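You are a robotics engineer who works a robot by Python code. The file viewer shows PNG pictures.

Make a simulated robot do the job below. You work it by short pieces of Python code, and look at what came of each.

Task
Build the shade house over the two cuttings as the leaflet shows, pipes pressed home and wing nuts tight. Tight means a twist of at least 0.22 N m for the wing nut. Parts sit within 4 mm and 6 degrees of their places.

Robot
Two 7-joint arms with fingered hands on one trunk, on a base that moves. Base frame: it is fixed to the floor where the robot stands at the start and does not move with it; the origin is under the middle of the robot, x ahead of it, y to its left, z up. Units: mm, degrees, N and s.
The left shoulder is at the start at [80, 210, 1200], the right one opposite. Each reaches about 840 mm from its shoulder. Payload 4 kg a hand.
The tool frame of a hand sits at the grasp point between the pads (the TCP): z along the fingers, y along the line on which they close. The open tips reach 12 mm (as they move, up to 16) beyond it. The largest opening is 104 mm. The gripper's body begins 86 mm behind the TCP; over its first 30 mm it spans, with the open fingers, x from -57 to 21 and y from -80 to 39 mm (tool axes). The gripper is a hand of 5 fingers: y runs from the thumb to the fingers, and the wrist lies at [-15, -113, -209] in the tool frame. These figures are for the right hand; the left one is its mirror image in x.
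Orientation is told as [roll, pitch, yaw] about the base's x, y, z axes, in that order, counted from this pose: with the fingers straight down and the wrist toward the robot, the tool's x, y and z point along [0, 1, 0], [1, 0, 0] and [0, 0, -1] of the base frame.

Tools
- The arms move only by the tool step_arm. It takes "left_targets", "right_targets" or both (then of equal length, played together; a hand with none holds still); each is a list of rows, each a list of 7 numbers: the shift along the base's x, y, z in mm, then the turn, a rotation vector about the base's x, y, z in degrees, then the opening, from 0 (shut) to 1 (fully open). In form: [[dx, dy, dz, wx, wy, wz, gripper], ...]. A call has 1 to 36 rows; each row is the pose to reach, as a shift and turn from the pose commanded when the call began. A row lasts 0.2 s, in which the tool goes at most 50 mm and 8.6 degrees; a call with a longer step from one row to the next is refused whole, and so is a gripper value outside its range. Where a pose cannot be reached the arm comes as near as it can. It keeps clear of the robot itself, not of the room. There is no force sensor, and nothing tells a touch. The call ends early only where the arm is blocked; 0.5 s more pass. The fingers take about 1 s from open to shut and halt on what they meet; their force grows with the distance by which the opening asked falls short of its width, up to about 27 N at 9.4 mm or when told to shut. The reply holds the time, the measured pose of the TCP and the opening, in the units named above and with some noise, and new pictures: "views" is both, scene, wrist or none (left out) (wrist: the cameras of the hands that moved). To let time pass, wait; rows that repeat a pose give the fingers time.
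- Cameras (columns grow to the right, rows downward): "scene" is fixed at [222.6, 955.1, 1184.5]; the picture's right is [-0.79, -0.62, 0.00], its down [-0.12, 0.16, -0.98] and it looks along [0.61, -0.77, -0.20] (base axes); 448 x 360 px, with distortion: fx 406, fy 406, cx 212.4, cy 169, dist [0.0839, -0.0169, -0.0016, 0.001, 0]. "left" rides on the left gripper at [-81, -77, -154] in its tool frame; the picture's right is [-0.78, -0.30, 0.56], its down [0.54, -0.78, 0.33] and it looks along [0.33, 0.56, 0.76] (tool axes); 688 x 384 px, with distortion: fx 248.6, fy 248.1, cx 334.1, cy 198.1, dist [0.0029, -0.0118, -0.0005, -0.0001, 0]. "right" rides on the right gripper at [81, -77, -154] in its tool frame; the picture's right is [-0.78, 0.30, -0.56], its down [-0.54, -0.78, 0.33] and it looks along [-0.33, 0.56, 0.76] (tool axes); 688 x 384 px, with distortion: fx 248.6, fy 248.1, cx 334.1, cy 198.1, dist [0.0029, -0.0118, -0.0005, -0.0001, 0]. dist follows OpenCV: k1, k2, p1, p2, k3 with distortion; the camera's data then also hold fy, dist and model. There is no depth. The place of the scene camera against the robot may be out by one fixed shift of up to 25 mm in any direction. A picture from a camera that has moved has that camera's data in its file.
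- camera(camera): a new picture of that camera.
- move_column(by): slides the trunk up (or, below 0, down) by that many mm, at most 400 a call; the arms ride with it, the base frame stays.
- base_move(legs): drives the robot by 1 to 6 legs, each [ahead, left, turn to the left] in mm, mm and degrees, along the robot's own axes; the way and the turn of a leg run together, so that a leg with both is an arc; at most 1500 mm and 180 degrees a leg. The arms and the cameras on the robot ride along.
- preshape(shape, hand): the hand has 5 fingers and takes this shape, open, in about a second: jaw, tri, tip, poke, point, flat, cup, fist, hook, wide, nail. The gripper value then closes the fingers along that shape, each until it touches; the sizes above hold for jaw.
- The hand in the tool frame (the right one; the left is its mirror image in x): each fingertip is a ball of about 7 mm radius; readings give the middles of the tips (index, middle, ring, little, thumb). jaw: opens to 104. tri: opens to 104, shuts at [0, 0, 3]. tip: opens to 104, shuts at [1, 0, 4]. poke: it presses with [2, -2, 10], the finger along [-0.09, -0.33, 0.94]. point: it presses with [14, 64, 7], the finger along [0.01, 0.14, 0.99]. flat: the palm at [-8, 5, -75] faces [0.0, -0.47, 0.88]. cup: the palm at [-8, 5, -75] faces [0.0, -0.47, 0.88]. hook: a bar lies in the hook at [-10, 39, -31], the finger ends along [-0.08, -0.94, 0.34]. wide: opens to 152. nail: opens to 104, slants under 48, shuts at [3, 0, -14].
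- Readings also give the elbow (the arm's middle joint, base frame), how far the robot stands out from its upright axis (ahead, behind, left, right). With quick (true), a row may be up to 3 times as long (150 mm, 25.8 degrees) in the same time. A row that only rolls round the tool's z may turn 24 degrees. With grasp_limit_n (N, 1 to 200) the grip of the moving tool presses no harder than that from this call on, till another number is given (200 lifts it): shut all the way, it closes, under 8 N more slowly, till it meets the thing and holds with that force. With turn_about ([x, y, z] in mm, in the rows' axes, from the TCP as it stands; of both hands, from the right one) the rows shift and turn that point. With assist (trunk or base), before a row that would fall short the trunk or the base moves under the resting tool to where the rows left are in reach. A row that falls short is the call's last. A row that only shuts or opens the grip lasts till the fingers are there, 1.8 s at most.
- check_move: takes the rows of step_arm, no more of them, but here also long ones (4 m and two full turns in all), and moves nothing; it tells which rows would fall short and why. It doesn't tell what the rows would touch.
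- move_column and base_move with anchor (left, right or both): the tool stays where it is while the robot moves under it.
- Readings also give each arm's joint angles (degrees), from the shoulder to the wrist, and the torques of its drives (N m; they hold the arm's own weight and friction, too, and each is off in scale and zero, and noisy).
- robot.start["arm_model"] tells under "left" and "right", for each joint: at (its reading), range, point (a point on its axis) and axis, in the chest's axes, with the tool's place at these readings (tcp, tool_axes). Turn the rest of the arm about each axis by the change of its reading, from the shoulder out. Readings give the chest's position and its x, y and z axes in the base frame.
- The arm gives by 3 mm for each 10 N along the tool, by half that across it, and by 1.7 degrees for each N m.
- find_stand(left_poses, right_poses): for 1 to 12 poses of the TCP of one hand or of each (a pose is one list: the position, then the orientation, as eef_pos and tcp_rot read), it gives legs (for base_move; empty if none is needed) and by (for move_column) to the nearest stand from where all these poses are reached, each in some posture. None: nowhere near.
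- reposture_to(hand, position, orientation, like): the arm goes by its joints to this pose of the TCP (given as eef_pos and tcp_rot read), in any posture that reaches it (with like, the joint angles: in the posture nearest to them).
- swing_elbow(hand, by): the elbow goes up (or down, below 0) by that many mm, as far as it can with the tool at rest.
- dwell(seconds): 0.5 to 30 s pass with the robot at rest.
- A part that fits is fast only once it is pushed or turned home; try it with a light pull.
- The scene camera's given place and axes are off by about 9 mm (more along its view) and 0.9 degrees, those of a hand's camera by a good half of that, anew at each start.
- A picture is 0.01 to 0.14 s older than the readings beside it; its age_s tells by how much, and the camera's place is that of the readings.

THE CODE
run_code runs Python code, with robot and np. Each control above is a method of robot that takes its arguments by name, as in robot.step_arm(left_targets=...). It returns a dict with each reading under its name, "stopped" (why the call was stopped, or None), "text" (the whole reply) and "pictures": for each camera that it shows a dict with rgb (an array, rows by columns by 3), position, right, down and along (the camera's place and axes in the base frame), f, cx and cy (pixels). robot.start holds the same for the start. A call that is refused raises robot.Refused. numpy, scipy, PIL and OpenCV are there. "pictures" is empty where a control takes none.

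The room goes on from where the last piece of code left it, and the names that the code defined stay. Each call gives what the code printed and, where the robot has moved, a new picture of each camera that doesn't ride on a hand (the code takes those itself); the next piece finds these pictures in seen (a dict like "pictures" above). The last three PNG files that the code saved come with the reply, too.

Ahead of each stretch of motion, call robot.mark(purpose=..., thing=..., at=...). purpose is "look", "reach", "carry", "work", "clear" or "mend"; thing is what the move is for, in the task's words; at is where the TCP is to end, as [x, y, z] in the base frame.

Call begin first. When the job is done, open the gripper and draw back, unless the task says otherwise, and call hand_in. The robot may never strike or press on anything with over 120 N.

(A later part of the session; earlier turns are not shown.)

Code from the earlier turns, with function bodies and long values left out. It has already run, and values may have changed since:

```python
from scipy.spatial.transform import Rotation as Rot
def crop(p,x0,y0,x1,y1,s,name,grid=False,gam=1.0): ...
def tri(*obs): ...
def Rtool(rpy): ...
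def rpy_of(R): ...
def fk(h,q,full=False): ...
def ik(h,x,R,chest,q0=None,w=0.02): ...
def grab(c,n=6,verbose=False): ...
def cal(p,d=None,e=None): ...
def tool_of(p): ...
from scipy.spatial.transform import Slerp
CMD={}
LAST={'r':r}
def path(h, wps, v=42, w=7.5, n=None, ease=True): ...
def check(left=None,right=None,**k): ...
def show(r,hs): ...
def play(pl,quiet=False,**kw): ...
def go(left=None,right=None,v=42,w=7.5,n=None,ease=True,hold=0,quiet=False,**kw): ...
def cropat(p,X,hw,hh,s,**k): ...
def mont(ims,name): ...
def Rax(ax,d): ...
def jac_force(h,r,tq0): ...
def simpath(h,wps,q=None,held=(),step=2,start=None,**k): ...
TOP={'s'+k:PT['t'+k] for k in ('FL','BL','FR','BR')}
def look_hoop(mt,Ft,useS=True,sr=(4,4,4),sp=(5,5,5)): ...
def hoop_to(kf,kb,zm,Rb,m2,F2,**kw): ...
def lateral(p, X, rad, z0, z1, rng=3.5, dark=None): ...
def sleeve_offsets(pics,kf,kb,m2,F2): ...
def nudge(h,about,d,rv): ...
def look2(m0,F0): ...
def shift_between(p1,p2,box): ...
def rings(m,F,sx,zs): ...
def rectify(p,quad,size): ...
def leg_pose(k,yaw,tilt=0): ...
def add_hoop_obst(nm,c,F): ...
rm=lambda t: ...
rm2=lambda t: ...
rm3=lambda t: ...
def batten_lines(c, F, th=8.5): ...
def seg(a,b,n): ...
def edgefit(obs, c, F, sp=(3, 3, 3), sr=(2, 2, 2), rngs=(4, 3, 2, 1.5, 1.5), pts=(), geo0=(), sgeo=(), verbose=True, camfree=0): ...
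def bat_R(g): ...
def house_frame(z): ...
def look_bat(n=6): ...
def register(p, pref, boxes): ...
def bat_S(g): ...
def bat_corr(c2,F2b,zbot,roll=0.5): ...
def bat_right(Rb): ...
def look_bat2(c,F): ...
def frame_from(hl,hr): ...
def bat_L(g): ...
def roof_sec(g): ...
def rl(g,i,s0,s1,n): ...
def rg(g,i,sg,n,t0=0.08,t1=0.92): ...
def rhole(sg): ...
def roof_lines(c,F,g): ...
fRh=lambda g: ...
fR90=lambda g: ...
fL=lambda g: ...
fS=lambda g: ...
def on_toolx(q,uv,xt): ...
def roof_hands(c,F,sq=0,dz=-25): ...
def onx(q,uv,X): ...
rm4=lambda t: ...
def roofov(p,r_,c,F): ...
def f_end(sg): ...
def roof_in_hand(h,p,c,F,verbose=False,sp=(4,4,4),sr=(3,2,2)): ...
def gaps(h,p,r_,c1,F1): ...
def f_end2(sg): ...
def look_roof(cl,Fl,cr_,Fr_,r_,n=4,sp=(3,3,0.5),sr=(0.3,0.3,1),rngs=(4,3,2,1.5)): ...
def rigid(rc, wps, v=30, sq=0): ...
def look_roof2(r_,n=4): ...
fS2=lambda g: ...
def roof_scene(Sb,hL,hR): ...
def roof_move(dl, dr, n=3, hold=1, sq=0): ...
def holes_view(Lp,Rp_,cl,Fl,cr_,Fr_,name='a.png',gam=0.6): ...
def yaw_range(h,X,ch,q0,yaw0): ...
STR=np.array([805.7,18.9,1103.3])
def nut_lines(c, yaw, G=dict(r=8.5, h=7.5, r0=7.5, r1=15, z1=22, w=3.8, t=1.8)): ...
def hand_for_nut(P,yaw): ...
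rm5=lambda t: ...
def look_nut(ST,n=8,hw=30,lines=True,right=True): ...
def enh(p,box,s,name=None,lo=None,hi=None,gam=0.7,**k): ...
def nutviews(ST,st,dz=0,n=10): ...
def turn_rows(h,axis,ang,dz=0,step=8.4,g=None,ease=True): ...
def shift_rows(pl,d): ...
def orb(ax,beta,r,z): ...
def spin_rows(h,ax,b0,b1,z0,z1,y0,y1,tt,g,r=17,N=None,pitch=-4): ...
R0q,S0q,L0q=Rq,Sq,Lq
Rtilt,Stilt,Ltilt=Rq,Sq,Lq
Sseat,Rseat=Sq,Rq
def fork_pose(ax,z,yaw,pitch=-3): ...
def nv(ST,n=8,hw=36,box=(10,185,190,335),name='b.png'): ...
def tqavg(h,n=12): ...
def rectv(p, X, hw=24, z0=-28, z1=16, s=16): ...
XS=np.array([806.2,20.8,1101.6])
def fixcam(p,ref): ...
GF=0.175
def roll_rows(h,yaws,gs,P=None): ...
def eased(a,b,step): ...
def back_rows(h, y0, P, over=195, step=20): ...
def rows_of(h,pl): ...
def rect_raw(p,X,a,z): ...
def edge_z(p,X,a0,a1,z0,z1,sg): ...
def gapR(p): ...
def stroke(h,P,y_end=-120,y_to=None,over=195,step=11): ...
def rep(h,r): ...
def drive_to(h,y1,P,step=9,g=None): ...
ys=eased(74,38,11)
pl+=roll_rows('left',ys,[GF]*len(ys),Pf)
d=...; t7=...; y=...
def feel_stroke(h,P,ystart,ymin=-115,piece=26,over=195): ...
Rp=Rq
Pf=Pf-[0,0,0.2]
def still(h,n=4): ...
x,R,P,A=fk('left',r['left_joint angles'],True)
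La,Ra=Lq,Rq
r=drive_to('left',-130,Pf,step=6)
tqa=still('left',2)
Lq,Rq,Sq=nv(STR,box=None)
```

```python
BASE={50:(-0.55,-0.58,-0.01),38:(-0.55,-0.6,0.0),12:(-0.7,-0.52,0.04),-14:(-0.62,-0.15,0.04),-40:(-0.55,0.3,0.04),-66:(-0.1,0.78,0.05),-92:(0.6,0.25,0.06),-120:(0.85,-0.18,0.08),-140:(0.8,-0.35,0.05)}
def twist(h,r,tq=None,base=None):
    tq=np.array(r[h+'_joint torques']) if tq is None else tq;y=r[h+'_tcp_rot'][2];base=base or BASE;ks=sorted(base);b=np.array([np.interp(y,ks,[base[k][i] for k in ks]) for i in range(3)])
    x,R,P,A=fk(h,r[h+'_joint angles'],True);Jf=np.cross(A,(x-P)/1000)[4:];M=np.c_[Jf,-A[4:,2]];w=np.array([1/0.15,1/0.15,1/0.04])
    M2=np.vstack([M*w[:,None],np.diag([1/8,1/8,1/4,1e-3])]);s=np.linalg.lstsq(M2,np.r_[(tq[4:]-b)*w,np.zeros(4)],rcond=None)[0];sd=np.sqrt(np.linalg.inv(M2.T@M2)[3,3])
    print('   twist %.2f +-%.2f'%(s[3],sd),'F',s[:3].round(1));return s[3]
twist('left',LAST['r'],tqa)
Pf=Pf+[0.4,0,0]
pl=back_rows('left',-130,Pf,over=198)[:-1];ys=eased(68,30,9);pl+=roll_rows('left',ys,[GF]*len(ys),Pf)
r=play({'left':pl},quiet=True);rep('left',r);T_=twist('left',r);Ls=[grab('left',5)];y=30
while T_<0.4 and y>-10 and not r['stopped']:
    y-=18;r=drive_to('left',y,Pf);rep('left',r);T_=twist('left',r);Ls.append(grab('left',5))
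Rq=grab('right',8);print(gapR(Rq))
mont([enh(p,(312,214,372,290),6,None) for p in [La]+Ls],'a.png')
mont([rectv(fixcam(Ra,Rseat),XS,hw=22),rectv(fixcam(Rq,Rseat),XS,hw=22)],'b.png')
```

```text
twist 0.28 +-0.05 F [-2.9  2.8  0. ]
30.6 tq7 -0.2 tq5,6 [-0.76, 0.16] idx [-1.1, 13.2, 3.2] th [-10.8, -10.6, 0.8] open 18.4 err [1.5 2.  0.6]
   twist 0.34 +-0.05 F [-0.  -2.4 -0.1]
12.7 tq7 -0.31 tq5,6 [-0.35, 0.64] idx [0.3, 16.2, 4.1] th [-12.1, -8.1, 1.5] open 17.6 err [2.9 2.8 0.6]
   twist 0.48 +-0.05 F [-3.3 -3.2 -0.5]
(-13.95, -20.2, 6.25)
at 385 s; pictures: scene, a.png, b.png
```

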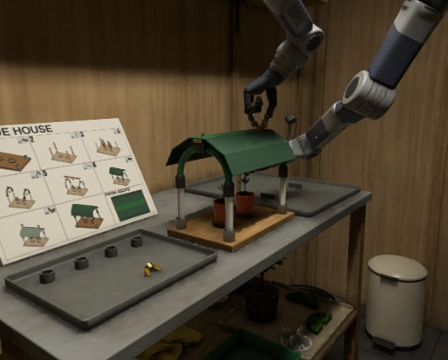

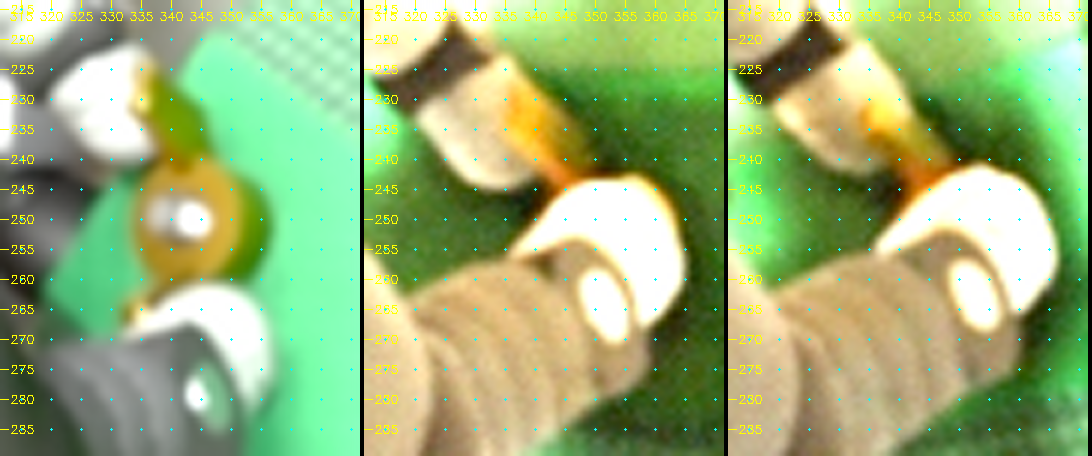

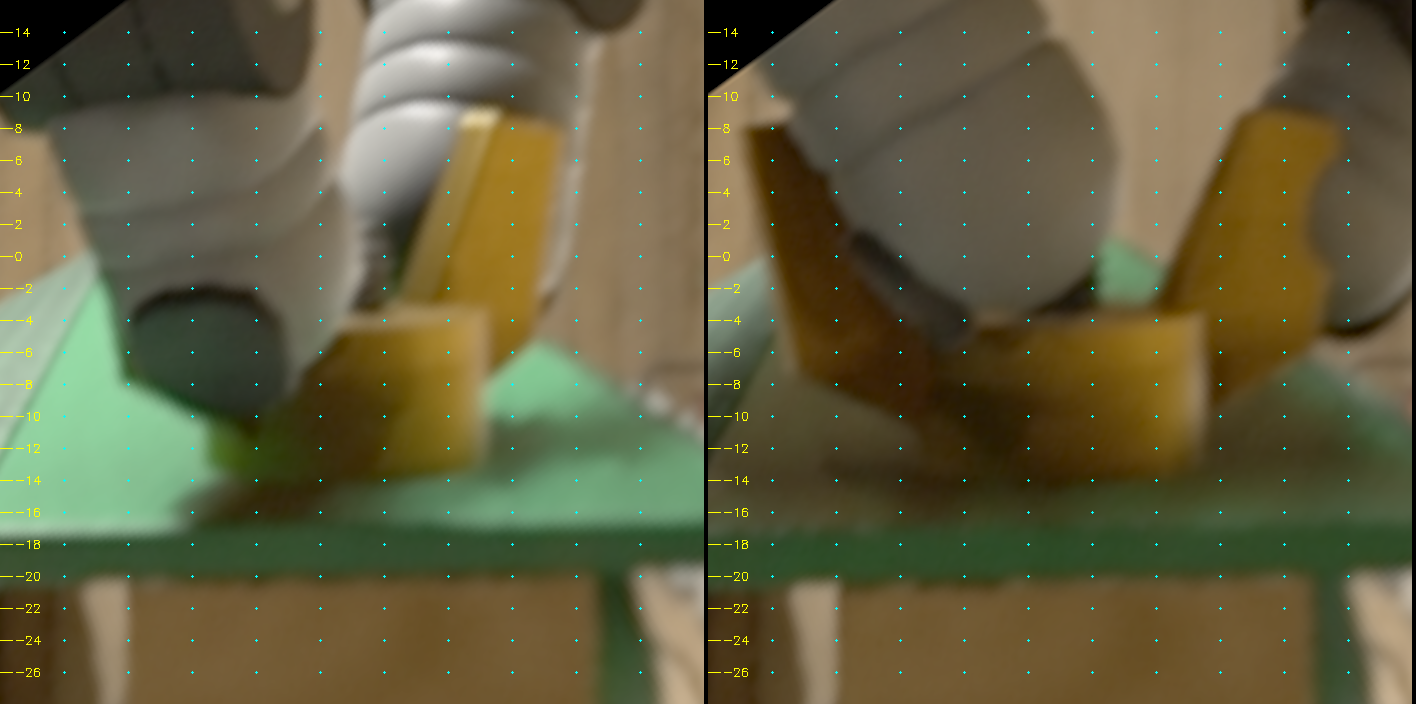

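```python
tqb=still('left',2);twist('left',LAST['r'],tqb)
ch=np.array(LAST['r']['chest position'])
def Rpick(lam,head=6):
    Z=np.array([np.sin(np.radians(lam)),0,-np.cos(np.radians(lam))]);Y=np.array([0,-1.,0]);return Rax('z',head)@np.array([np.cross(Y,Z),Y,Z]).T
NP1=np.array([768,465,863.5])
print(rpy_of(Rpick(48)))
for dy in(0,120,250):
  for dzc in(0,-120,-200):
    c=ch+[0,dy,dzc];print('--- dy',dy,'dz',dzc)
    for nm,X,R in(('pick',NP1,Rpick(48)),('stud',np.array([800.8,271,1108]),Rtool([-70,0,0]))):
        best=[]
        for q0 in([0,60,-90,80,60,-40,0],[-20,20,-50,90,-30,-60,30],[0,90,-120,80,120,-40,-100],[20,60,-60,80,0,40,-90]):
            q,e,er,el=ik('left',X,R,c,q0)
            if e<1 and er<1: best.append(q.round().astype(int).tolist())
        print(nm,best)
```

```text
tq [-2.5  12.74  4.44  1.01 -0.32  0.62 -0.25] idx [ 0.3 16.2  4.1] th [-12.1  -8.1   1.5] pos [ 807.4   21.7 1107.4] rot [ 0.1  0.  12.7] open 17.0
   twist 0.41 +-0.05 F [-3.2 -3.3 -0.5]
[ 48.   0. -84.]
--- dy 0 dz 0
pick [[72, 54, -146, 53, 30, 38, -36], [-93, -43, 57, 53, -24, 37, -10], [71, 54, -147, 53, 32, 38, -37], [77, 51, -139, 53, 15, 36, -29]]
stud [[63, 7, -43, 86, 78, -72, -6], [26, 5, -2, 86, 74, -76, -7], [77, 57, -119, 86, 164, -26, -40]]
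--- dy 0 dz -120
pick [[80, 73, -144, 82, 30, 26, -33], [-63, -21, 86, 82, 80, -64, -146], [77, 75, -147, 82, 40, 28, -39], [80, 73, -144, 82, 30, 26, -33]]
stud [[84, 35, -83, 102, 93, -53, 20], [25, 12, -2, 102, 70, -83, 15], [77, 75, -113, 102, 164, -19, -23], [83, 59, -101, 102, -60, 30, -170]]
--- dy 0 dz -200
pick [[83, 86, -140, 96, 30, 22, -27], [-65, -28, 87, 96, 81, -67, -131], [77, 91, -147, 96, 49, 27, -40], [82, 87, -142, 96, 34, 23, -30]]
stud [[74, 39, -66, 109, 88, -60, 36], [24, 21, 0, 109, 68, -89, 30], [78, 88, -106, 109, 164, -18, -9], [81, 69, -93, 109, -63, 31, -153]]
--- dy 120 dz 0
pick [[74, 44, -139, 65, 32, 19, -50], [12, -5, 10, 65, -109, 53, 14], [64, 50, -147, 65, 63, 26, -67], [75, 44, -139, 65, 31, 19, -49]]
stud [[45, 0, -45, 90, 70, -54, 1], [15, 0, -15, 90, 70, -54, 1], [64, 49, -117, 90, 164, -7, -43], [77, 26, -103, 91, -89, 28, -172]]
--- dy 120 dz -120
pick [[84, 58, -136, 94, 24, 3, -40], [17, -11, 6, 94, 58, -63, -142], [67, 70, -147, 94, 93, 21, -91], [83, 58, -136, 94, 37, 3, -53]]
stud [[55, 13, -61, 108, 61, -56, 32], [14, 7, -15, 108, 58, -63, 26], [68, 33, -89, 108, 68, -37, 44], [66, 49, -100, 108, -110, 22, -125]]
--- dy 120 dz -200
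pick [[84, 69, -132, 108, 24, -4, -32], [18, -9, 6, 108, 53, -72, -129], [72, 81, -141, 108, 111, 15, -105], [85, 68, -131, 108, 40, -5, -49]]
stud [[51, 31, -62, 114, 61, -55, 55], [12, 18, -13, 114, 53, -72, 43], [56, 37, -71, 114, 63, -49, 59], [61, 53, -85, 114, -114, 35, -111]]
--- dy 250 dz 0
pick [[34, 49, -147, 68, -65, -37, 81], [-6, -8, -3, 68, -103, 26, 25], [40, 45, -143, 68, 109, 32, -102], [78, 24, -129, 68, 28, 3, -67]]
stud [[32, 11, -66, 85, 57, -24, 28], [2, 6, -29, 85, 57, -29, 20], [39, 38, -102, 85, 164, 8, -47], [39, 17, -79, 85, -125, 19, -143]]
--- dy 250 dz -120
pick [[76, 39, -131, 96, -8, -17, -18], [-19, -14, 7, 96, 44, -35, -113], [39, 66, -145, 96, 136, 39, -118], [85, 33, -131, 96, 11, -17, -46]]
stud [[22, 19, -56, 102, 36, -40, 60], [-1, 13, -27, 102, 36, -45, 50], [31, 71, -110, 102, 164, 25, -13], [29, 24, -67, 102, -146, 37, -113]]
--- dy 250 dz -200
pick [[68, 52, -127, 111, -2, -28, -10], [-11, -13, 0, 111, 33, -49, -101], [35, 82, -145, 111, 148, 44, -118], [79, 40, -125, 111, 13, -30, -40]]
stud [[16, 31, -51, 109, 33, -51, 74], [-6, 23, -22, 109, 31, -58, 62], [24, 102, -117, 109, 164, 30, 19], [26, 39, -66, 109, -147, 46, -94]]
at 386 s; pictures: scene
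```

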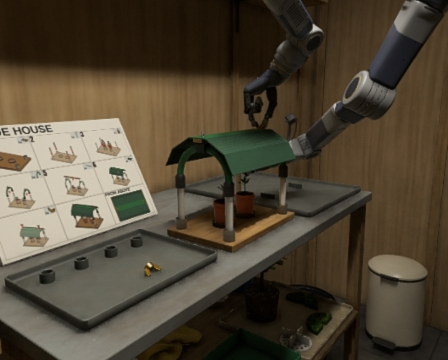

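```python
Rtight=Rq
PL=Pf+[0,0,45];robot.mark(purpose='clear',thing='wing nut on the right stud',at=[float(v) for v in PL])
xr,Rr,_=CMD['right']
pl_l=[(Pf,Rtool([0,0,y]),g) for y,g in((19,0.19),(27,0.24),(35,0.32),(42,0.42))]+[(Pf+[0,0,z],Rtool([0,0,y]),0.46) for z,y in((6,44),(25,42),(45,38))]
pl_r=[(xr+[0,0,dz]-Rr[:,2]*d,Rr,g) for dz,d,g in((0.7,0,0.2),(1.5,0,0.3),(1.5,0,0.42),(1.5,0,0.46),(1.5,12,0.46),(1.5,38,0.46),(1.5,60,0.46))]
r=play({'left':pl_l,'right':pl_r})
Rq=grab('right',10);Sq=grab('scene',12);Lq=grab('left',6)
mont([crop(S0q,150,100,320,270,4,None,gam=0.7,grid=20),crop(Sq,150,100,320,270,4,None,gam=0.7,grid=20)],'a.png')
crop(Rq,0,100,460,384,3,'b.png',gam=0.6,grid=20)
for nm,bx in(('L post',(172,170,190,228)),('FL',(222,178,238,240)),('FR',(275,160,290,212)),('board',(165,215,240,255)),('roof',(225,145,292,180))): print(nm,shift_between(S0q,Sq,bx))
```

```text
t=388.6 left pos [ 804.9   19.1 1153. ] rot [ 0.5  0.1 38.3] open 48.0 err [0.7 0.2 1.3] q [ -24.   91. -110.   60.   70.  -94.  124.] tq [0.33, 15.53, 3.44, -0.76, -0.67, -0.59, 0.01]
t=388.6 right pos [878.  -41.5 997. ] rot [73.  -0.1  0. ] open 47.7 err [0.2  0.53 1.63] q [  6.  34.  56.  34.  46. -84. -41.] tq [0.04, 10.32, -0.72, 4.03, 1.05, -0.7, 0.04]
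L post [0.05000000074505806, -0.14000000059604645]
FL [-0.009999999776482582, -0.10000000149011612]
FR [-0.10000000149011612, -0.019999999552965164]
board [0.03999999910593033, 0.009999999776482582]
roof [-0.20999999344348907, 0.10000000149011612]
at 389 s; pictures: scene, a.png, b.png
```

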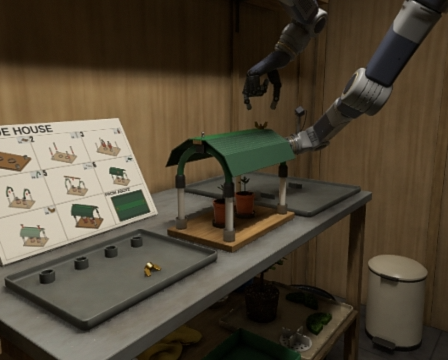

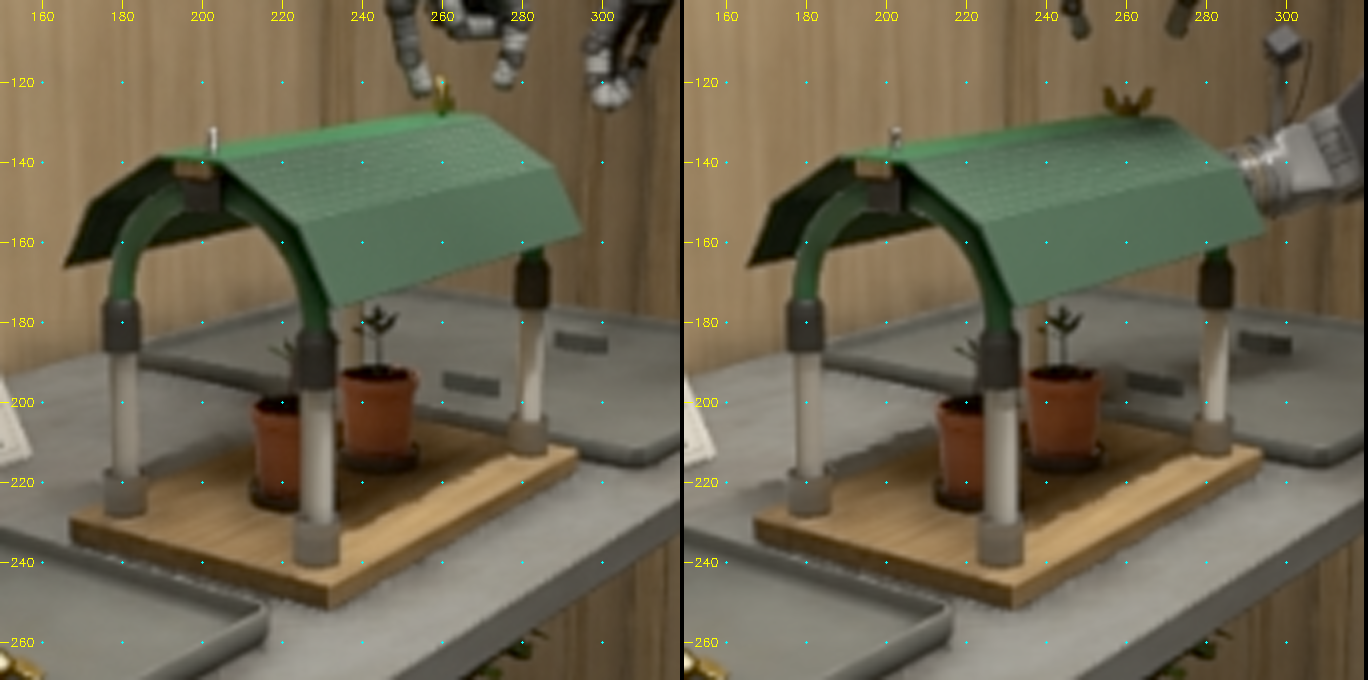

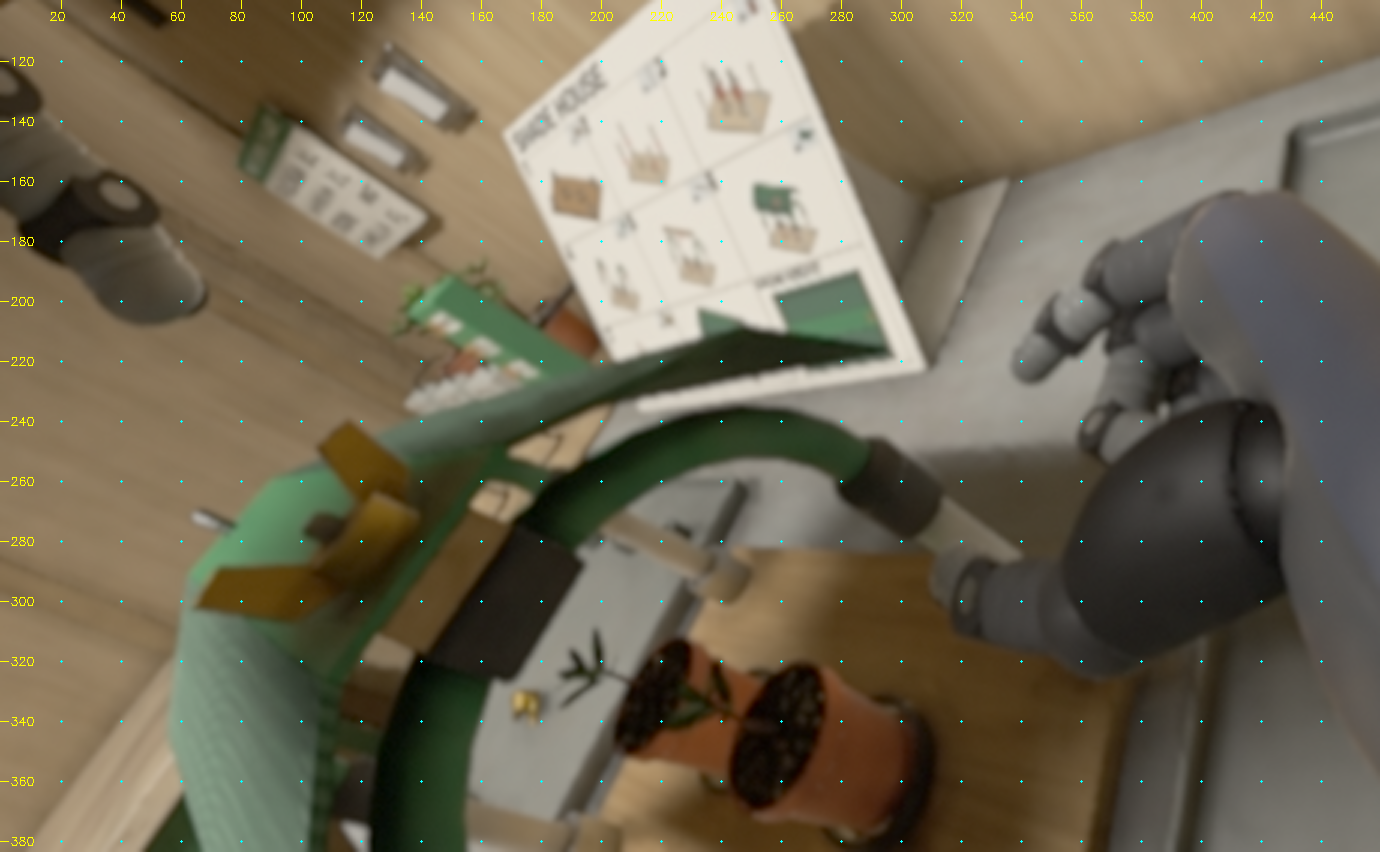

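```python
mont([crop(S0q,268,150,298,220,12,None,gam=0.6,grid=5),crop(Stilt,268,150,298,220,12,None,gam=0.6,grid=5),crop(Sq,268,150,298,220,12,None,gam=0.6,grid=5)],'a.png')
for k in('sFR','sBR','sFL','sBL'):
    print(k,[round(lateral(p,TOP[k],8,925,955,rng=6)[0],1) for p in(S0q,Stilt,Sq)])
print('BR right cam',[round(lateral(Rq,TOP['sBR'],8,z,z+15,rng=4)[0],1) for z in (945,930)])
print(tri((cal(Rq),(106,274)),(cal(Sq),(260.2,123.7))),tri((cal(Rq),(65,271)),(cal(Sq),(202.2,131.5))))
```

```text
sFR [np.float64(-1.4), np.float64(-6.0), np.float64(-1.0)]
sBR [np.float64(6.0), np.float64(-0.3), np.float64(1.3)]
sFL [np.float64(-0.3), np.float64(-2.3), np.float64(-0.3)]
sBL [np.float64(0.2), np.float64(-2.0), np.float64(-0.5)]
BR right cam [np.float64(-0.5), np.float64(-0.9)]
(array([ 807.2,   18.3, 1102. ]), [1.2, 1.2]) (array([ 801.8,  269.8, 1103.3]), [0.5, 0.5])
at 389 s; pictures: a.png
```

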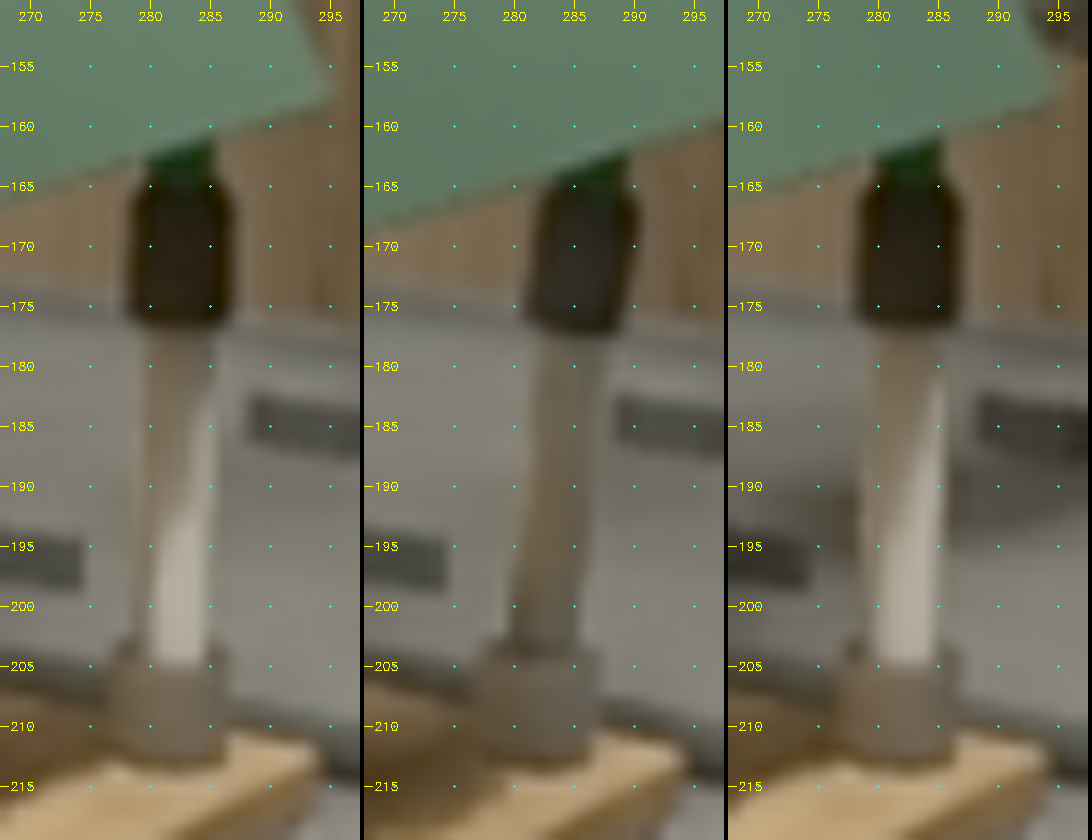

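```python
RP=Rpick(48);PP1=NP1-RP[:,2]*45+[0,0,8]
WL=[([795,190,1172],Rtool([6,0,0]),0.5),([770,375,1140],Rtool([28,0,-50]),0.5),(PP1+[0,0,120],RP,0.5)]
print(PP1)
q=simpath('left',WL)
check(left=WL)
chL=np.array(LAST['r']['chest position'])-[0,0,120]
q2,e,er,el=ik('left',PP1,RP,chL,q);print(q2.round(),e,el.round());q3,e,er,el=ik('left',NP1,RP,chL,q2);print(q3.round(),e,el.round())
qq=q3
for t in np.linspace(0,1,9):
    R=Slerp([0,1],Rot.from_matrix([RP,Rtool([-70,0,0])]))(t).as_matrix();X=np.array([768,465,900])*(1-t)+np.array([800,330,1140])*t
    qq,e,er,el=ik('left',X,R,chL,qq);print(X.round(),rpy_of(R).round(),qq.round(),round(e),el.round(),'cam',(X+R@[-81,-77,-154]).round())
for t in np.linspace(0,1,5):
    R=Slerp([0,1],Rot.from_matrix([Rtool([-70,0,0]),Rtool([0,0,45])]))(t).as_matrix();qq,e,er,el=ik('left',np.array([801,270,1130]),R,chL,qq);print(rpy_of(R).round(),qq.round(),round(e))
for y in list(range(60,100,15))+list(range(75,-150,-15)):
    qq,e,er,el=ik('left',np.array([801,270,1110]),Rtool([0,0,y]),chL,qq);print(y,qq.round(),round(e),el.round())
```

```text
[734.74 461.5  901.61]
0 [ 803.   40. 1156.] [ -19.   93. -111.   69.   69.  -92.  123.] 0 elbow [ 696.  271. 1464.] clear 61 hand10 hAstud
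2 [ 800.  108. 1167.] [  -3.   98. -113.   89.   65.  -84.  115.] 0 elbow [ 703.  351. 1493.] clear 74 hand10 batten
4 [ 796.  171. 1172.] [  11.  103. -115.  103.   60.  -74.  104.] 0 elbow [ 687.  424. 1519.] clear 79 hand10 batten
6 [ 792.  228. 1171.] [  23.  107. -119.  113.   51.  -63.   94.] 0 elbow [ 660.  477. 1541.] clear 77 hand10 batten
8 [ 786.  282. 1165.] [  34.  110. -125.  119.   38.  -52.   86.] 0 elbow [ 627.  518. 1557.] clear 58 hand10 stL
10 [ 779.  331. 1154.] [  45.  111. -131.  122.   21.  -40.   78.] 0 elbow [ 589.  555. 1562.] clear 57 hand10 stL
12 [ 770.  373. 1141.] [  57.  109. -135.  122.    3.  -29.   71.] 0 elbow [ 548.  589. 1555.] clear 68 hand10 batten
14 [ 760.  410. 1113.] [  75.   96. -136.  117.  -23.  -16.   61.] 0 elbow [ 469.  639. 1490.] clear 82 hand10 batten
16 [ 746.  442. 1063.] [  95.   76. -132.  105.  -41.    8.   41.] 0 elbow [ 364.  641. 1384.] clear 102 hand6 roof60
18 [ 735.  462. 1022.] [ 105.   64. -128.   93.  -43.   27.   21.] 0 elbow [ 322.  611. 1321.] clear 115 hand7 roof60
19 rows: every row is in reach
left fingertips at the last pose, as now bent (base frame): [[742.0, 433.0, 1020.0], [707.0, 464.0, 1060.0], [711.0, 468.0, 1078.0], [714.0, 469.0, 1091.0], [735.0, 495.0, 1020.0]]
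[ 105.   64. -128.   93.  -43.   27.   21.] 1.968950440261783e-07 [ 322.  611. 1201.]
[  98.   57. -124.   82.  -43.   29.   18.] 0.002309505866088448 [ 356.  602. 1168.]
[768. 465. 900.] [ 48.   0. -84.] [  98.   63. -124.   89.  -42.   27.   23.] 0 [ 354.  617. 1196.] cam [592. 524. 943.]
[772. 448. 930.] [ 36. -10. -77.] [  91.   71. -124.   92.  -33.   26.   41.] 0 [ 383.  636. 1237.] cam [600. 499. 994.]
[776. 431. 960.] [ 22. -18. -67.] [  87.   78. -124.   93.  -25.   27.   57.] 0 [ 407.  645. 1270.] cam [ 612.  478. 1045.]
[780. 414. 990.] [  6. -23. -55.] [  83.   83. -123.   93.  -16.   30.   71.] 0 [ 426.  648. 1295.] cam [ 628.  463. 1094.]
[ 784.  398. 1020.] [-11. -25. -42.] [  80.   86. -122.   93.   -8.   32.   84.] 0 [ 440.  648. 1315.] cam [ 647.  453. 1140.]
[ 788.  381. 1050.] [-28. -23. -29.] [  79.   89. -122.   93.    0.   34.   97.] 0 [ 449.  646. 1329.] cam [ 667.  448. 1181.]
[ 792.  364. 1080.] [-44. -18. -17.] [  77.   91. -123.   94.    8.   35.  109.] 0 [ 455.  645. 1341.] cam [ 688.  446. 1216.]
[ 796.  347. 1110.] [-58. -10.  -7.] [  77.   93. -123.   96.   16.   34.  120.] 0 [ 458.  644. 1350.] cam [ 707.  446. 1246.]
[ 800.  330. 1140.] [-70.   0.   0.] [  77.   95. -122.  100.   24.   32.  131.] 0 [ 458.  643. 1358.] cam [ 723.  447. 1269.]
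[-70.   0.  -0.] [  73.   88. -119.  105.   24.   19.  128.] 0
[-53.   5.  11.] [  68.  103. -116.  117.   31.   -7.  134.] 0
[-35.   7.  23.] [  53.  122. -116.  121.   51.  -28.  137.] 0
[-17.   5.  34.] [  38.  124. -111.  116.   74.  -57.  128.] 0
[ 0.  0. 45.] [  19.  123. -115.  104.   86.  -80.  126.] 0
60 [  14.  118. -119.   97.   90.  -87.  137.] 0 [ 655.  427. 1472.]
75 [  10.  116. -120.   90.   97.  -93.  145.] 0 [ 665.  412. 1462.]
90 [   8.  113. -120.   82.  103.  -99.  154.] 0 [ 673.  402. 1451.]
75 [  10.  116. -120.   90.   97.  -93.  145.] 0 [ 665.  412. 1462.]
60 [  14.  118. -119.   97.   90.  -87.  137.] 0 [ 655.  426. 1472.]
45 [  18.  120. -118.  104.   84.  -79.  128.] 0 [ 643.  444. 1481.]
30 [  24.  122. -117.  109.   77.  -70.  118.] 0 [ 628.  465. 1488.]
15 [  30.  123. -116.  113.   71.  -59.  107.] 0 [ 611.  488. 1493.]
0 [  37.  123. -116.  115.   68.  -47.   93.] 0 [ 592.  509. 1495.]
-15 [  42.  124. -116.  114.   71.  -34.   74.] 0 [ 576.  526. 1496.]
-30 [  47.  120. -114.  112.   84.  -27.   43.] 0 [ 566.  549. 1480.]
-45 [  53.  108. -105.  107.  100.  -34.    7.] 0 [ 561.  586. 1422.]
-60 [ 54.  99. -98. 101. 110. -45. -21.] 0 [ 564.  600. 1373.]
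-75 [ 52.  93. -94.  94. 117. -56. -42.] 0 [ 575.  597. 1342.]
-90 [ 48.  90. -91.  86. 121. -67. -58.] 0 [ 593.  585. 1325.]
-105 [ 43.  89. -90.  78. 124. -78. -73.] 0 [ 613.  567. 1318.]
-120 [ 37.  89. -89.  71. 126. -88. -86.] 0 [ 634.  546. 1316.]
-135 [ 31.  89. -89.  65. 125. -97. -99.] 0 [ 652.  521. 1317.]
at 389 s; pictures: scene
```

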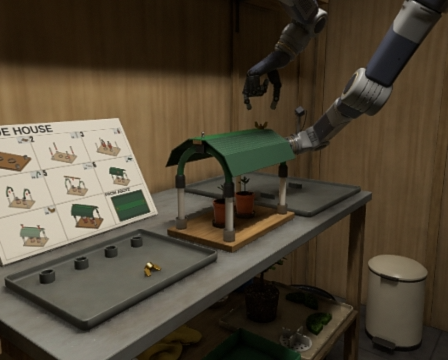

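```python
robot.mark(purpose='reach',thing='tipped wing nut on the tray',at=[float(v) for v in PP1])
WL=[([795,190,1172],Rtool([6,0,0]),0.5),([770,375,1140],Rtool([28,0,-50]),0.5),(PP1+[0,0,128],RP,0.5)]
r=go(left=WL)
Lq=grab('left',4);print(tool_of(Lq)[0],r['chest position'])
c0=np.array(r['chest position'])
r=robot.move_column(by=-120,anchor='right');LAST['r']=r;print(r['stopped'],r['chest position']);
CMD['left'][0]=CMD['left'][0]+[0,0,r['chest position'][2]-c0[2]];show(r,['left','right'])
Lq=grab('left',12);Sq=grab('scene',12);Rq=grab('right',6)
crop(Lq,0,0,688,384,2,'a.png',gam=0.6,grid=40)
mont([cropat(Lq,NP1,32,32,10,gam=0.6,grid=5),cropat(Sq,NP1,16,16,20,gam=0.6,grid=5)],'b.png')
print(r['left_fingertips'])
```

```text
t=392.9 left pos [ 736.3  464.6 1030.4] rot [ 48.1  -0.3 -84. ] open 51.4 err [1.56 3.1  0.79] q [ 100.   70. -132.   95.  -24.   23.    8.] tq [-0.24, 8.01, 3.47, 2.85, 0.48, 0.33, 0.12]
[ 734.47  465.4  1029.51] [327.1, 142.5, 1442.3]
None [328.0, 143.4, 1321.6]
t=395.1 left pos [735.1 463.9 910.7] rot [ 47.9  -0.3 -83.8] open 51.4 err [0.36 2.4  1.79] q [ 100.   71. -132.   95.  -24.   22.    9.] tq [-0.01, 8.08, 3.95, 2.9, 0.38, 0.52, 0.05]
t=395.1 right pos [877.1 -39.7 998.2] rot [72.9 -0.1  0. ] open 47.7 err [-0.7   2.33  2.83] q [ -7.  31.  58.  65.  50. -93. -18.] tq [0.82, 10.01, -1.39, 5.03, 1.24, -0.18, -0.04]
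[[-0.4, 32.8, 3.5], [8.9, -3.5, -47.7], [24.9, -7.1, -55.9], [36.8, -8.3, -62.9], [-0.4, -34.5, 3.4]]
at 395 s; pictures: scene, a.png, b.png
```

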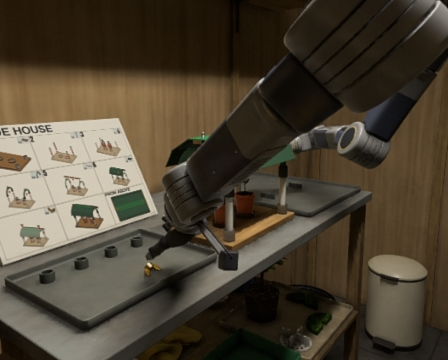

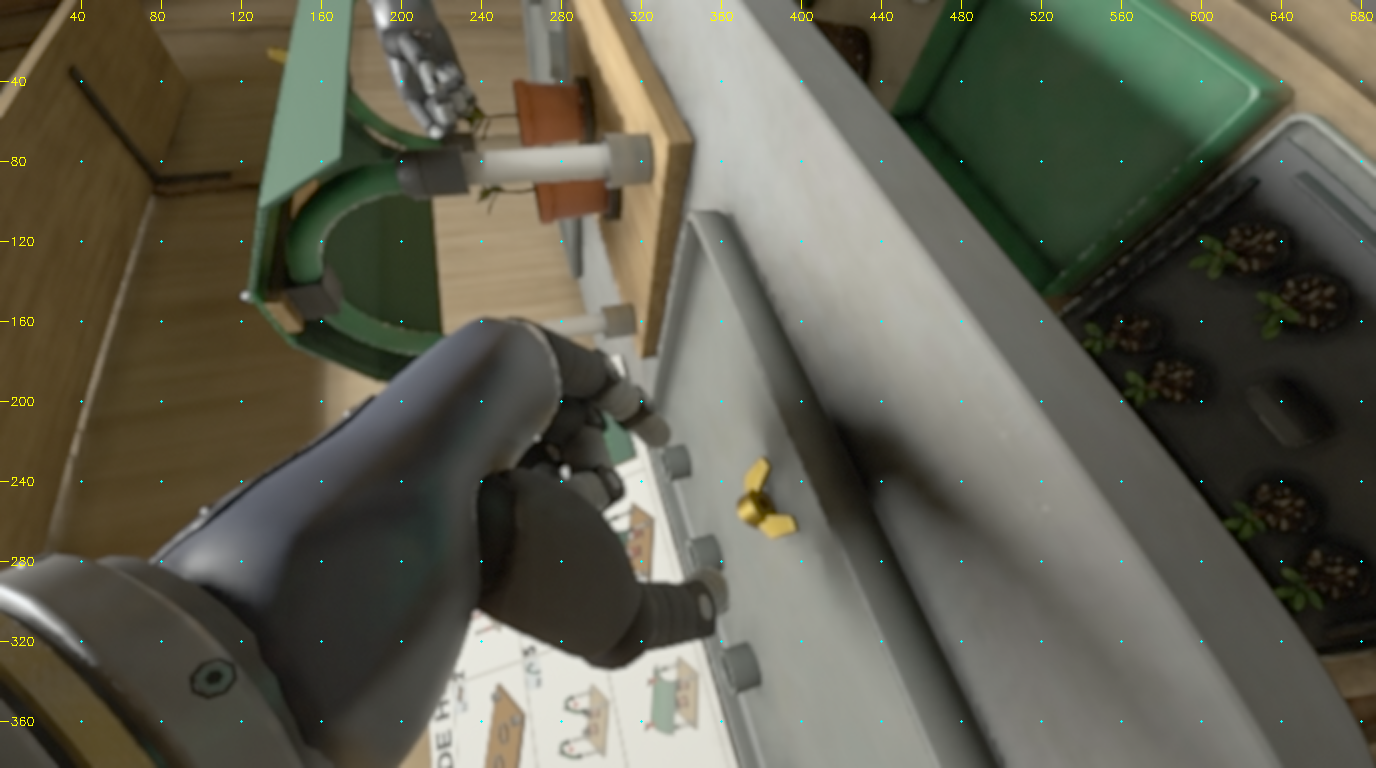

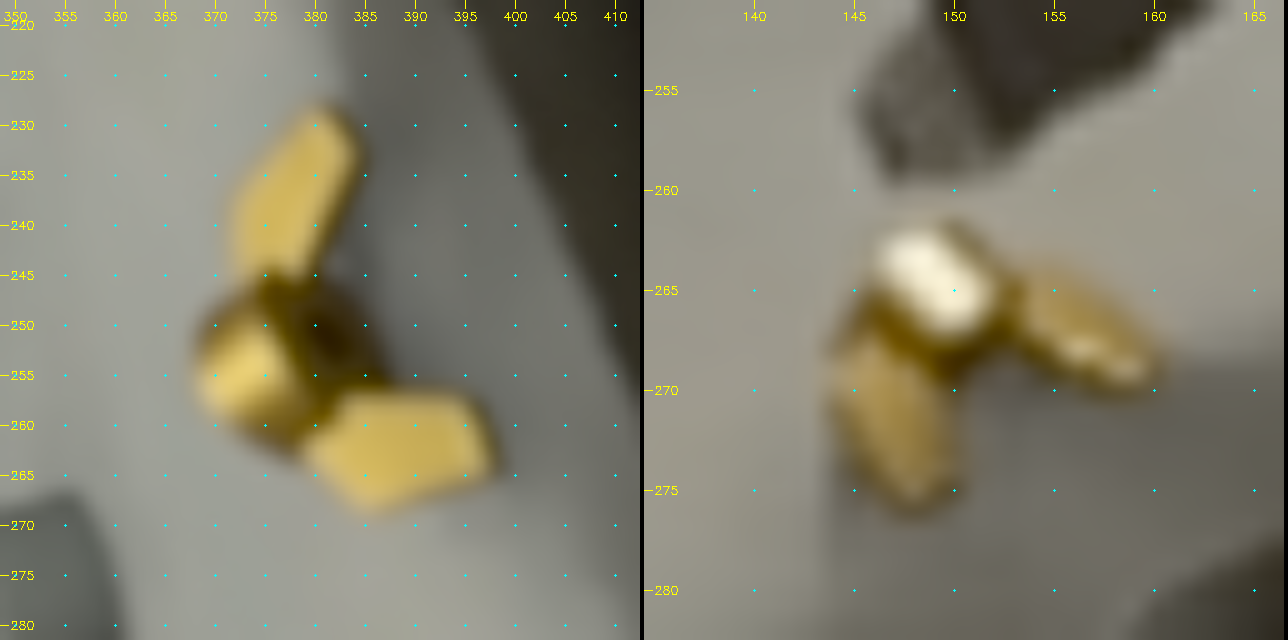

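```python
Lnut,Snut=Lq,Sq
Rc_=Rtool([73,0,0])
def pull_test(k,via,z=946):
    C=np.array([TOP[k][0]+0.3,TOP[k][1]-1.3,z]);G=C-3.5*Rc_[:,2]
    robot.mark(purpose='work',thing='light pull on a right pipe',at=[float(v) for v in G])
    r=go(right=via+[(G-30*Rc_[:,2],Rc_,0.36),(G,Rc_,0.3)],v=36)
    r=go(right=[(None,None,0.0)],n=1,grasp_limit_n=12);tq0=np.array(r['right_joint torques']);print(r['right_fingertips'][0],r['right_fingertips'][4])
    Ra=grab('right',8);Sa=grab('scene',6);La=grab('left',6)
    r=go(right=[(G+[0,0,5.5],None,None)],n=3,ease=False);print('force',jac_force('right',r,tq0),r['right_fingertips'][0],r['right_fingertips'][4])
    Rb=grab('right',8);Sb=grab('scene',6);Lb=grab('left',6);print('hand rise',tool_of(Rb)[0]-tool_of(Ra)[0])
    return G,Ra,Rb,Sa,Sb,La,Lb
G,Ra,Rb,Sa,Sb,La,Lb=pull_test('sBR',[])
mont([crop(Ra,230,170,430,330,3.4,None,gam=0.6,grid=20),crop(Rb,230,170,430,330,3.4,None,gam=0.6,grid=20)],'a.png')
print('left cam: right nut',shift_between(La,Lb,(125,15,160,45)),'board',shift_between(La,Lb,(300,20,350,110)))
```

```text
t=396.9 right pos [877.6  15.4 949.1] rot [73.  -0.1 -0.1] open 29.2 err [ 0.65 -0.21  2.08] q [-16.  27.  59.  61.  54. -83. -23.] tq [0.64, 9.6, -1.61, 5.0, 1.14, -0.46, -0.01]
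t=398.4 right pos [877.4  17.7 949.7] rot [73.  -0.1  0. ] open 10.2 err [0.45 2.09 2.68] q [-16.  27.  59.  61.  54. -83. -23.] tq [0.46, 8.84, -1.2, 5.88, 1.27, -0.43, 0.05]
[1.1, 10.1, 3.8] [0.0, -14.9, 2.8]
t=399.5 right pos [875.8  15.6 950.6] rot [72.8  0.2 -0.1] open 8.6 err [-1.15 -0.01 -1.92] q [-17.  27.  59.  62.  54. -83. -22.] tq [0.94, 13.31, -1.34, 7.94, 3.12, -0.57, 0.29]
force [ 1.73 -0.47  8.1 ] [1.1, 10.1, 3.8] [-1.1, -14.7, 2.8]
hand rise [-1.28 -0.53  1.31]
left cam: right nut [-0.5099999904632568, -0.7400000095367432] board [-0.019999999552965164, -0.27000001072883606]
at 400 s; pictures: scene, a.png
```

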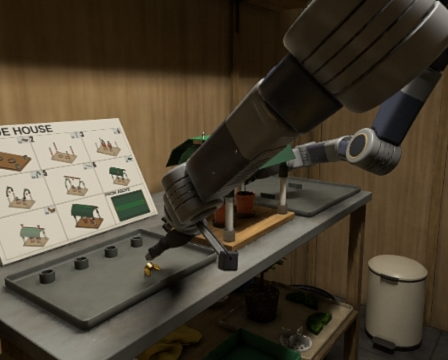

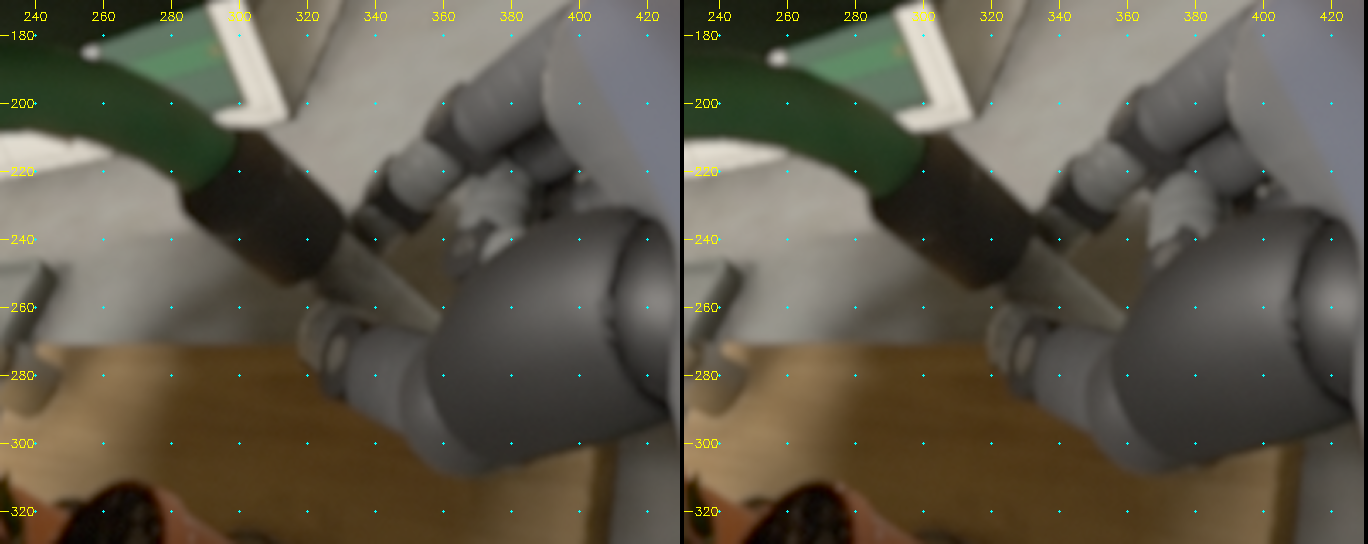

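```python
r=go(right=[(G+[0,0,1],None,0.12),(G,None,0.34)],n=3,ease=False,quiet=True)
via=[(G-42*Rc_[:,2],Rc_,0.36),([805,-48,964],Rc_,0.36)]
Gf=np.array([737.3,15.3,946])-3.5*Rc_[:,2]
simpath('right',via+[(Gf-30*Rc_[:,2],Rc_,0.36),(Gf,Rc_,0.3)],v=36,step=1)
c=robot.check_move(right_targets=rows_of('right',path('right',via+[(Gf-30*Rc_[:,2],Rc_,0.36),(Gf,Rc_,0.3)],v=36)))['text'];print(c)
```

```text
0 [877.  -6. 954.] [-11.  29.  58.  59.  52. -86. -23.] 0 elbow [ 533.  -25. 1053.] clear 22 hand10 hA9
1 [875. -29. 960.] [ -7.  30.  58.  59.  51. -89. -24.] 0 elbow [ 542.  -34. 1057.] clear 41 hand10 hA9
2 [847. -42. 963.] [ -8.  26.  59.  64.  53. -93. -22.] 0 elbow [ 524.  -34. 1048.] clear 49 hand10 hA9
3 [809. -48. 964.] [-11.  20.  62.  71.  58. -96. -21.] 0 elbow [ 492.  -32. 1036.] clear 54 hand5 table
4 [774. -42. 963.] [-18.  11.  63.  78.  66. -94. -18.] 0 elbow [ 447.  -36. 1026.] clear 53 hand5 table
5 [743. -26. 958.] [-22.  -1.  57.  84.  78. -85. -16.] 0 elbow [ 383.  -59. 1022.] clear 39 hand10 hA0
6 [737.  -3. 952.] [-24.  -6.  51.  85.  83. -77. -17.] 0 elbow [ 357.  -73. 1025.] clear 18 hand10 hA0
7 [737.  12. 947.] [-25.  -8.  47.  86.  85. -73. -17.] 0 elbow [ 347.  -79. 1027.] clear 8 hand10 sFR
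every row is in reach
right fingertips at the last pose, as now bent (base frame): [[762.0, 17.0, 947.0], [733.0, -35.0, 953.0], [730.0, -48.0, 941.0], [729.0, -56.0, 931.0], [712.0, 15.0, 947.0]]
at 402 s; pictures: scene
```

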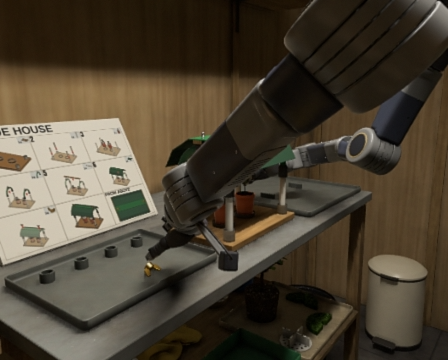

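```python
G,Ra,Rb,Sa,Sb,La,Lb=pull_test('sFR',via)
mont([crop(Ra,230,170,430,330,3.4,None,gam=0.6,grid=20),crop(Rb,230,170,430,330,3.4,None,gam=0.6,grid=20)],'a.png')
mont([crop(p,262,150,302,230,9,None,gam=0.6,grid=10) for p in(Sa,Sb)],'b.png')
print('scene cuff',shift_between(Sa,Sb,(276,162,290,181)),'socket',shift_between(Sa,Sb,(272,200,296,220)))
```

```text
t=403.6 right pos [737.   11.3 947.1] rot [72.9 -0.1  0. ] open 31.0 err [-0.29 -0.67  0.08] q [-34. -11.  53.  87.  88. -70. -16.] tq [0.92, 1.35, 0.41, 6.73, 1.2, -0.18, 0.03]
t=405.6 right pos [736.7  13.1 947.8] rot [72.9 -0.1  0. ] open 12.0 err [-0.59  1.13  0.78] q [-34. -11.  53.  87.  88. -70. -16.] tq [0.49, 1.38, 0.65, 7.1, 1.53, -0.49, 0.09]
[1.3, 10.3, 4.1] [-0.3, -14.9, 2.7]
t=406.7 right pos [736.8  12.1 954.6] rot [72.9 -0.1  0. ] open 11.7 err [-0.49  0.13  2.08] q [-34. -11.  53.  88.  88. -70. -15.] tq [-0.23, 2.26, 1.1, 7.03, 1.22, -0.4, 0.1]
force [ 2.41  1.13 -0.68] [1.3, 10.3, 4.1] [-0.3, -14.9, 2.7]
hand rise [-0.29 -1.96  5.83]
scene cuff [0.38999998569488525, -2.7100000381469727] socket [0.11999999731779099, -0.10999999940395355]
at 407 s; pictures: scene, a.png, b.png
```

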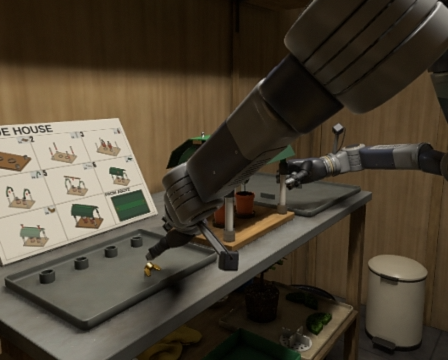

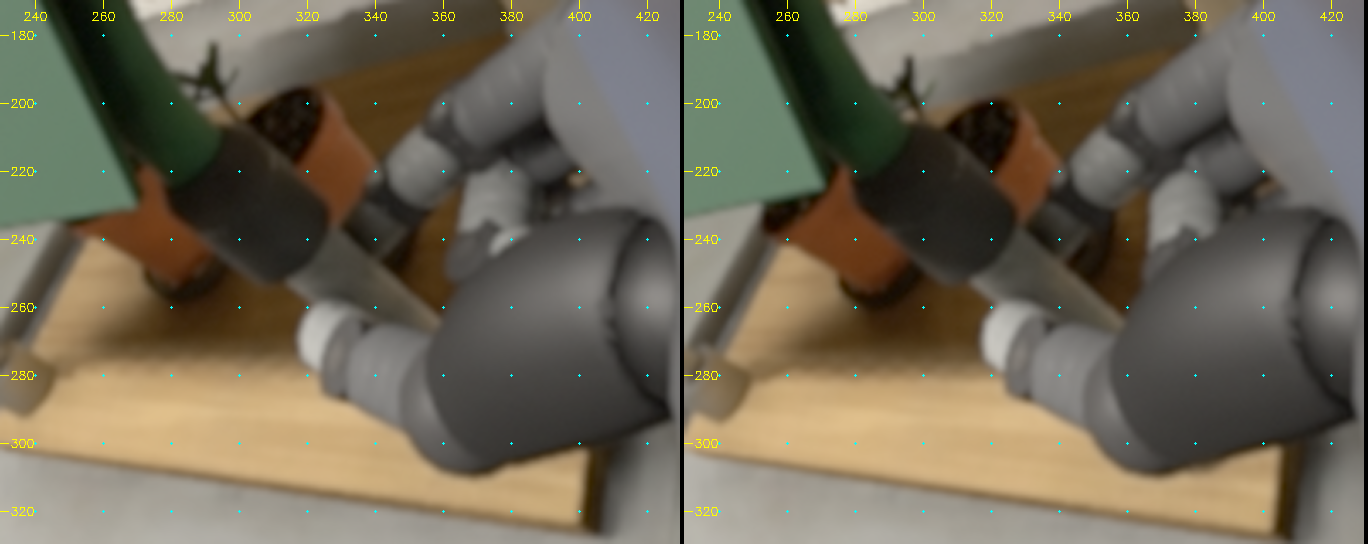

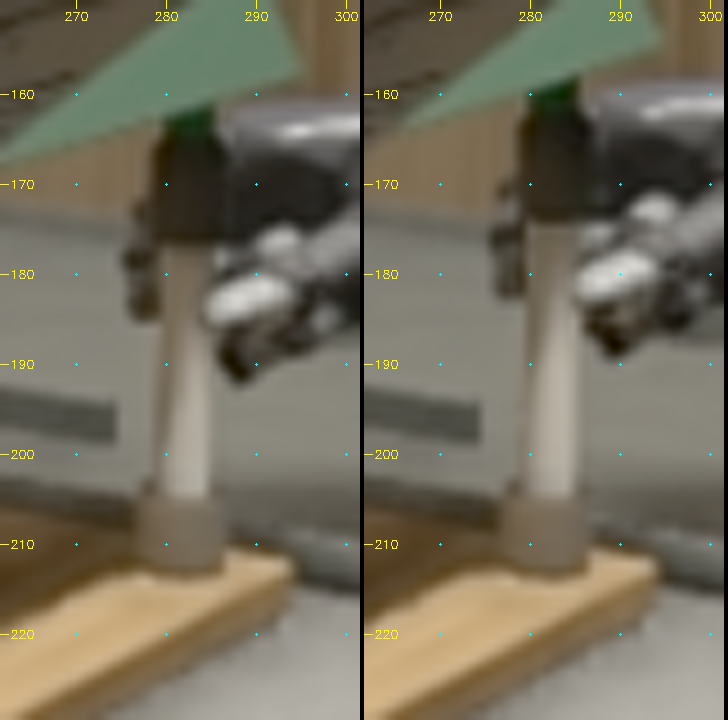

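```python
robot.mark(purpose='mend',thing='front right pipe, press home',at=[float(v) for v in G-[0,0,8]])
tq0=np.array(LAST['r']['right_joint torques'])
r=go(right=[(G+[0,0.5,-9],None,0.0)],n=6,ease=False,hold=1,grasp_limit_n=22);print('force',jac_force('right',r,tq0),r['right_fingertips'][0],r['right_fingertips'][4])
Rc1=grab('right',8);Sc1=grab('scene',8)
print('scene cuff vs before pull',shift_between(Sa,Sc1,(276,162,290,181)),'socket',shift_between(Sa,Sc1,(272,200,296,220)))
mont([crop(p,262,150,302,230,9,None,gam=0.6,grid=10) for p in(Sa,Sc1)],'b.png')
mont([crop(Ra,230,170,430,330,3.4,None,gam=0.6,grid=20),crop(Rc1,230,170,430,330,3.4,None,gam=0.6,grid=20)],'a.png')
```

```text
t=408.2 right pos [737.7  12.2 945.3] rot [73.3 -0.6 -0.2] open 10.1 err [ 0.41 -0.27  7.28] q [-34. -10.  53.  85.  89. -70. -18.] tq [-0.24, -1.44, -0.55, 1.69, -1.52, -0.01, -0.42]
force [  1.52   2.58 -15.  ] [1.7, 10.3, 3.8] [2.1, -14.2, 1.8]
scene cuff vs before pull [-0.03999999910593033, 0.17000000178813934] socket [0.0, 0.0]
at 408 s; pictures: scene, b.png, a.png
```

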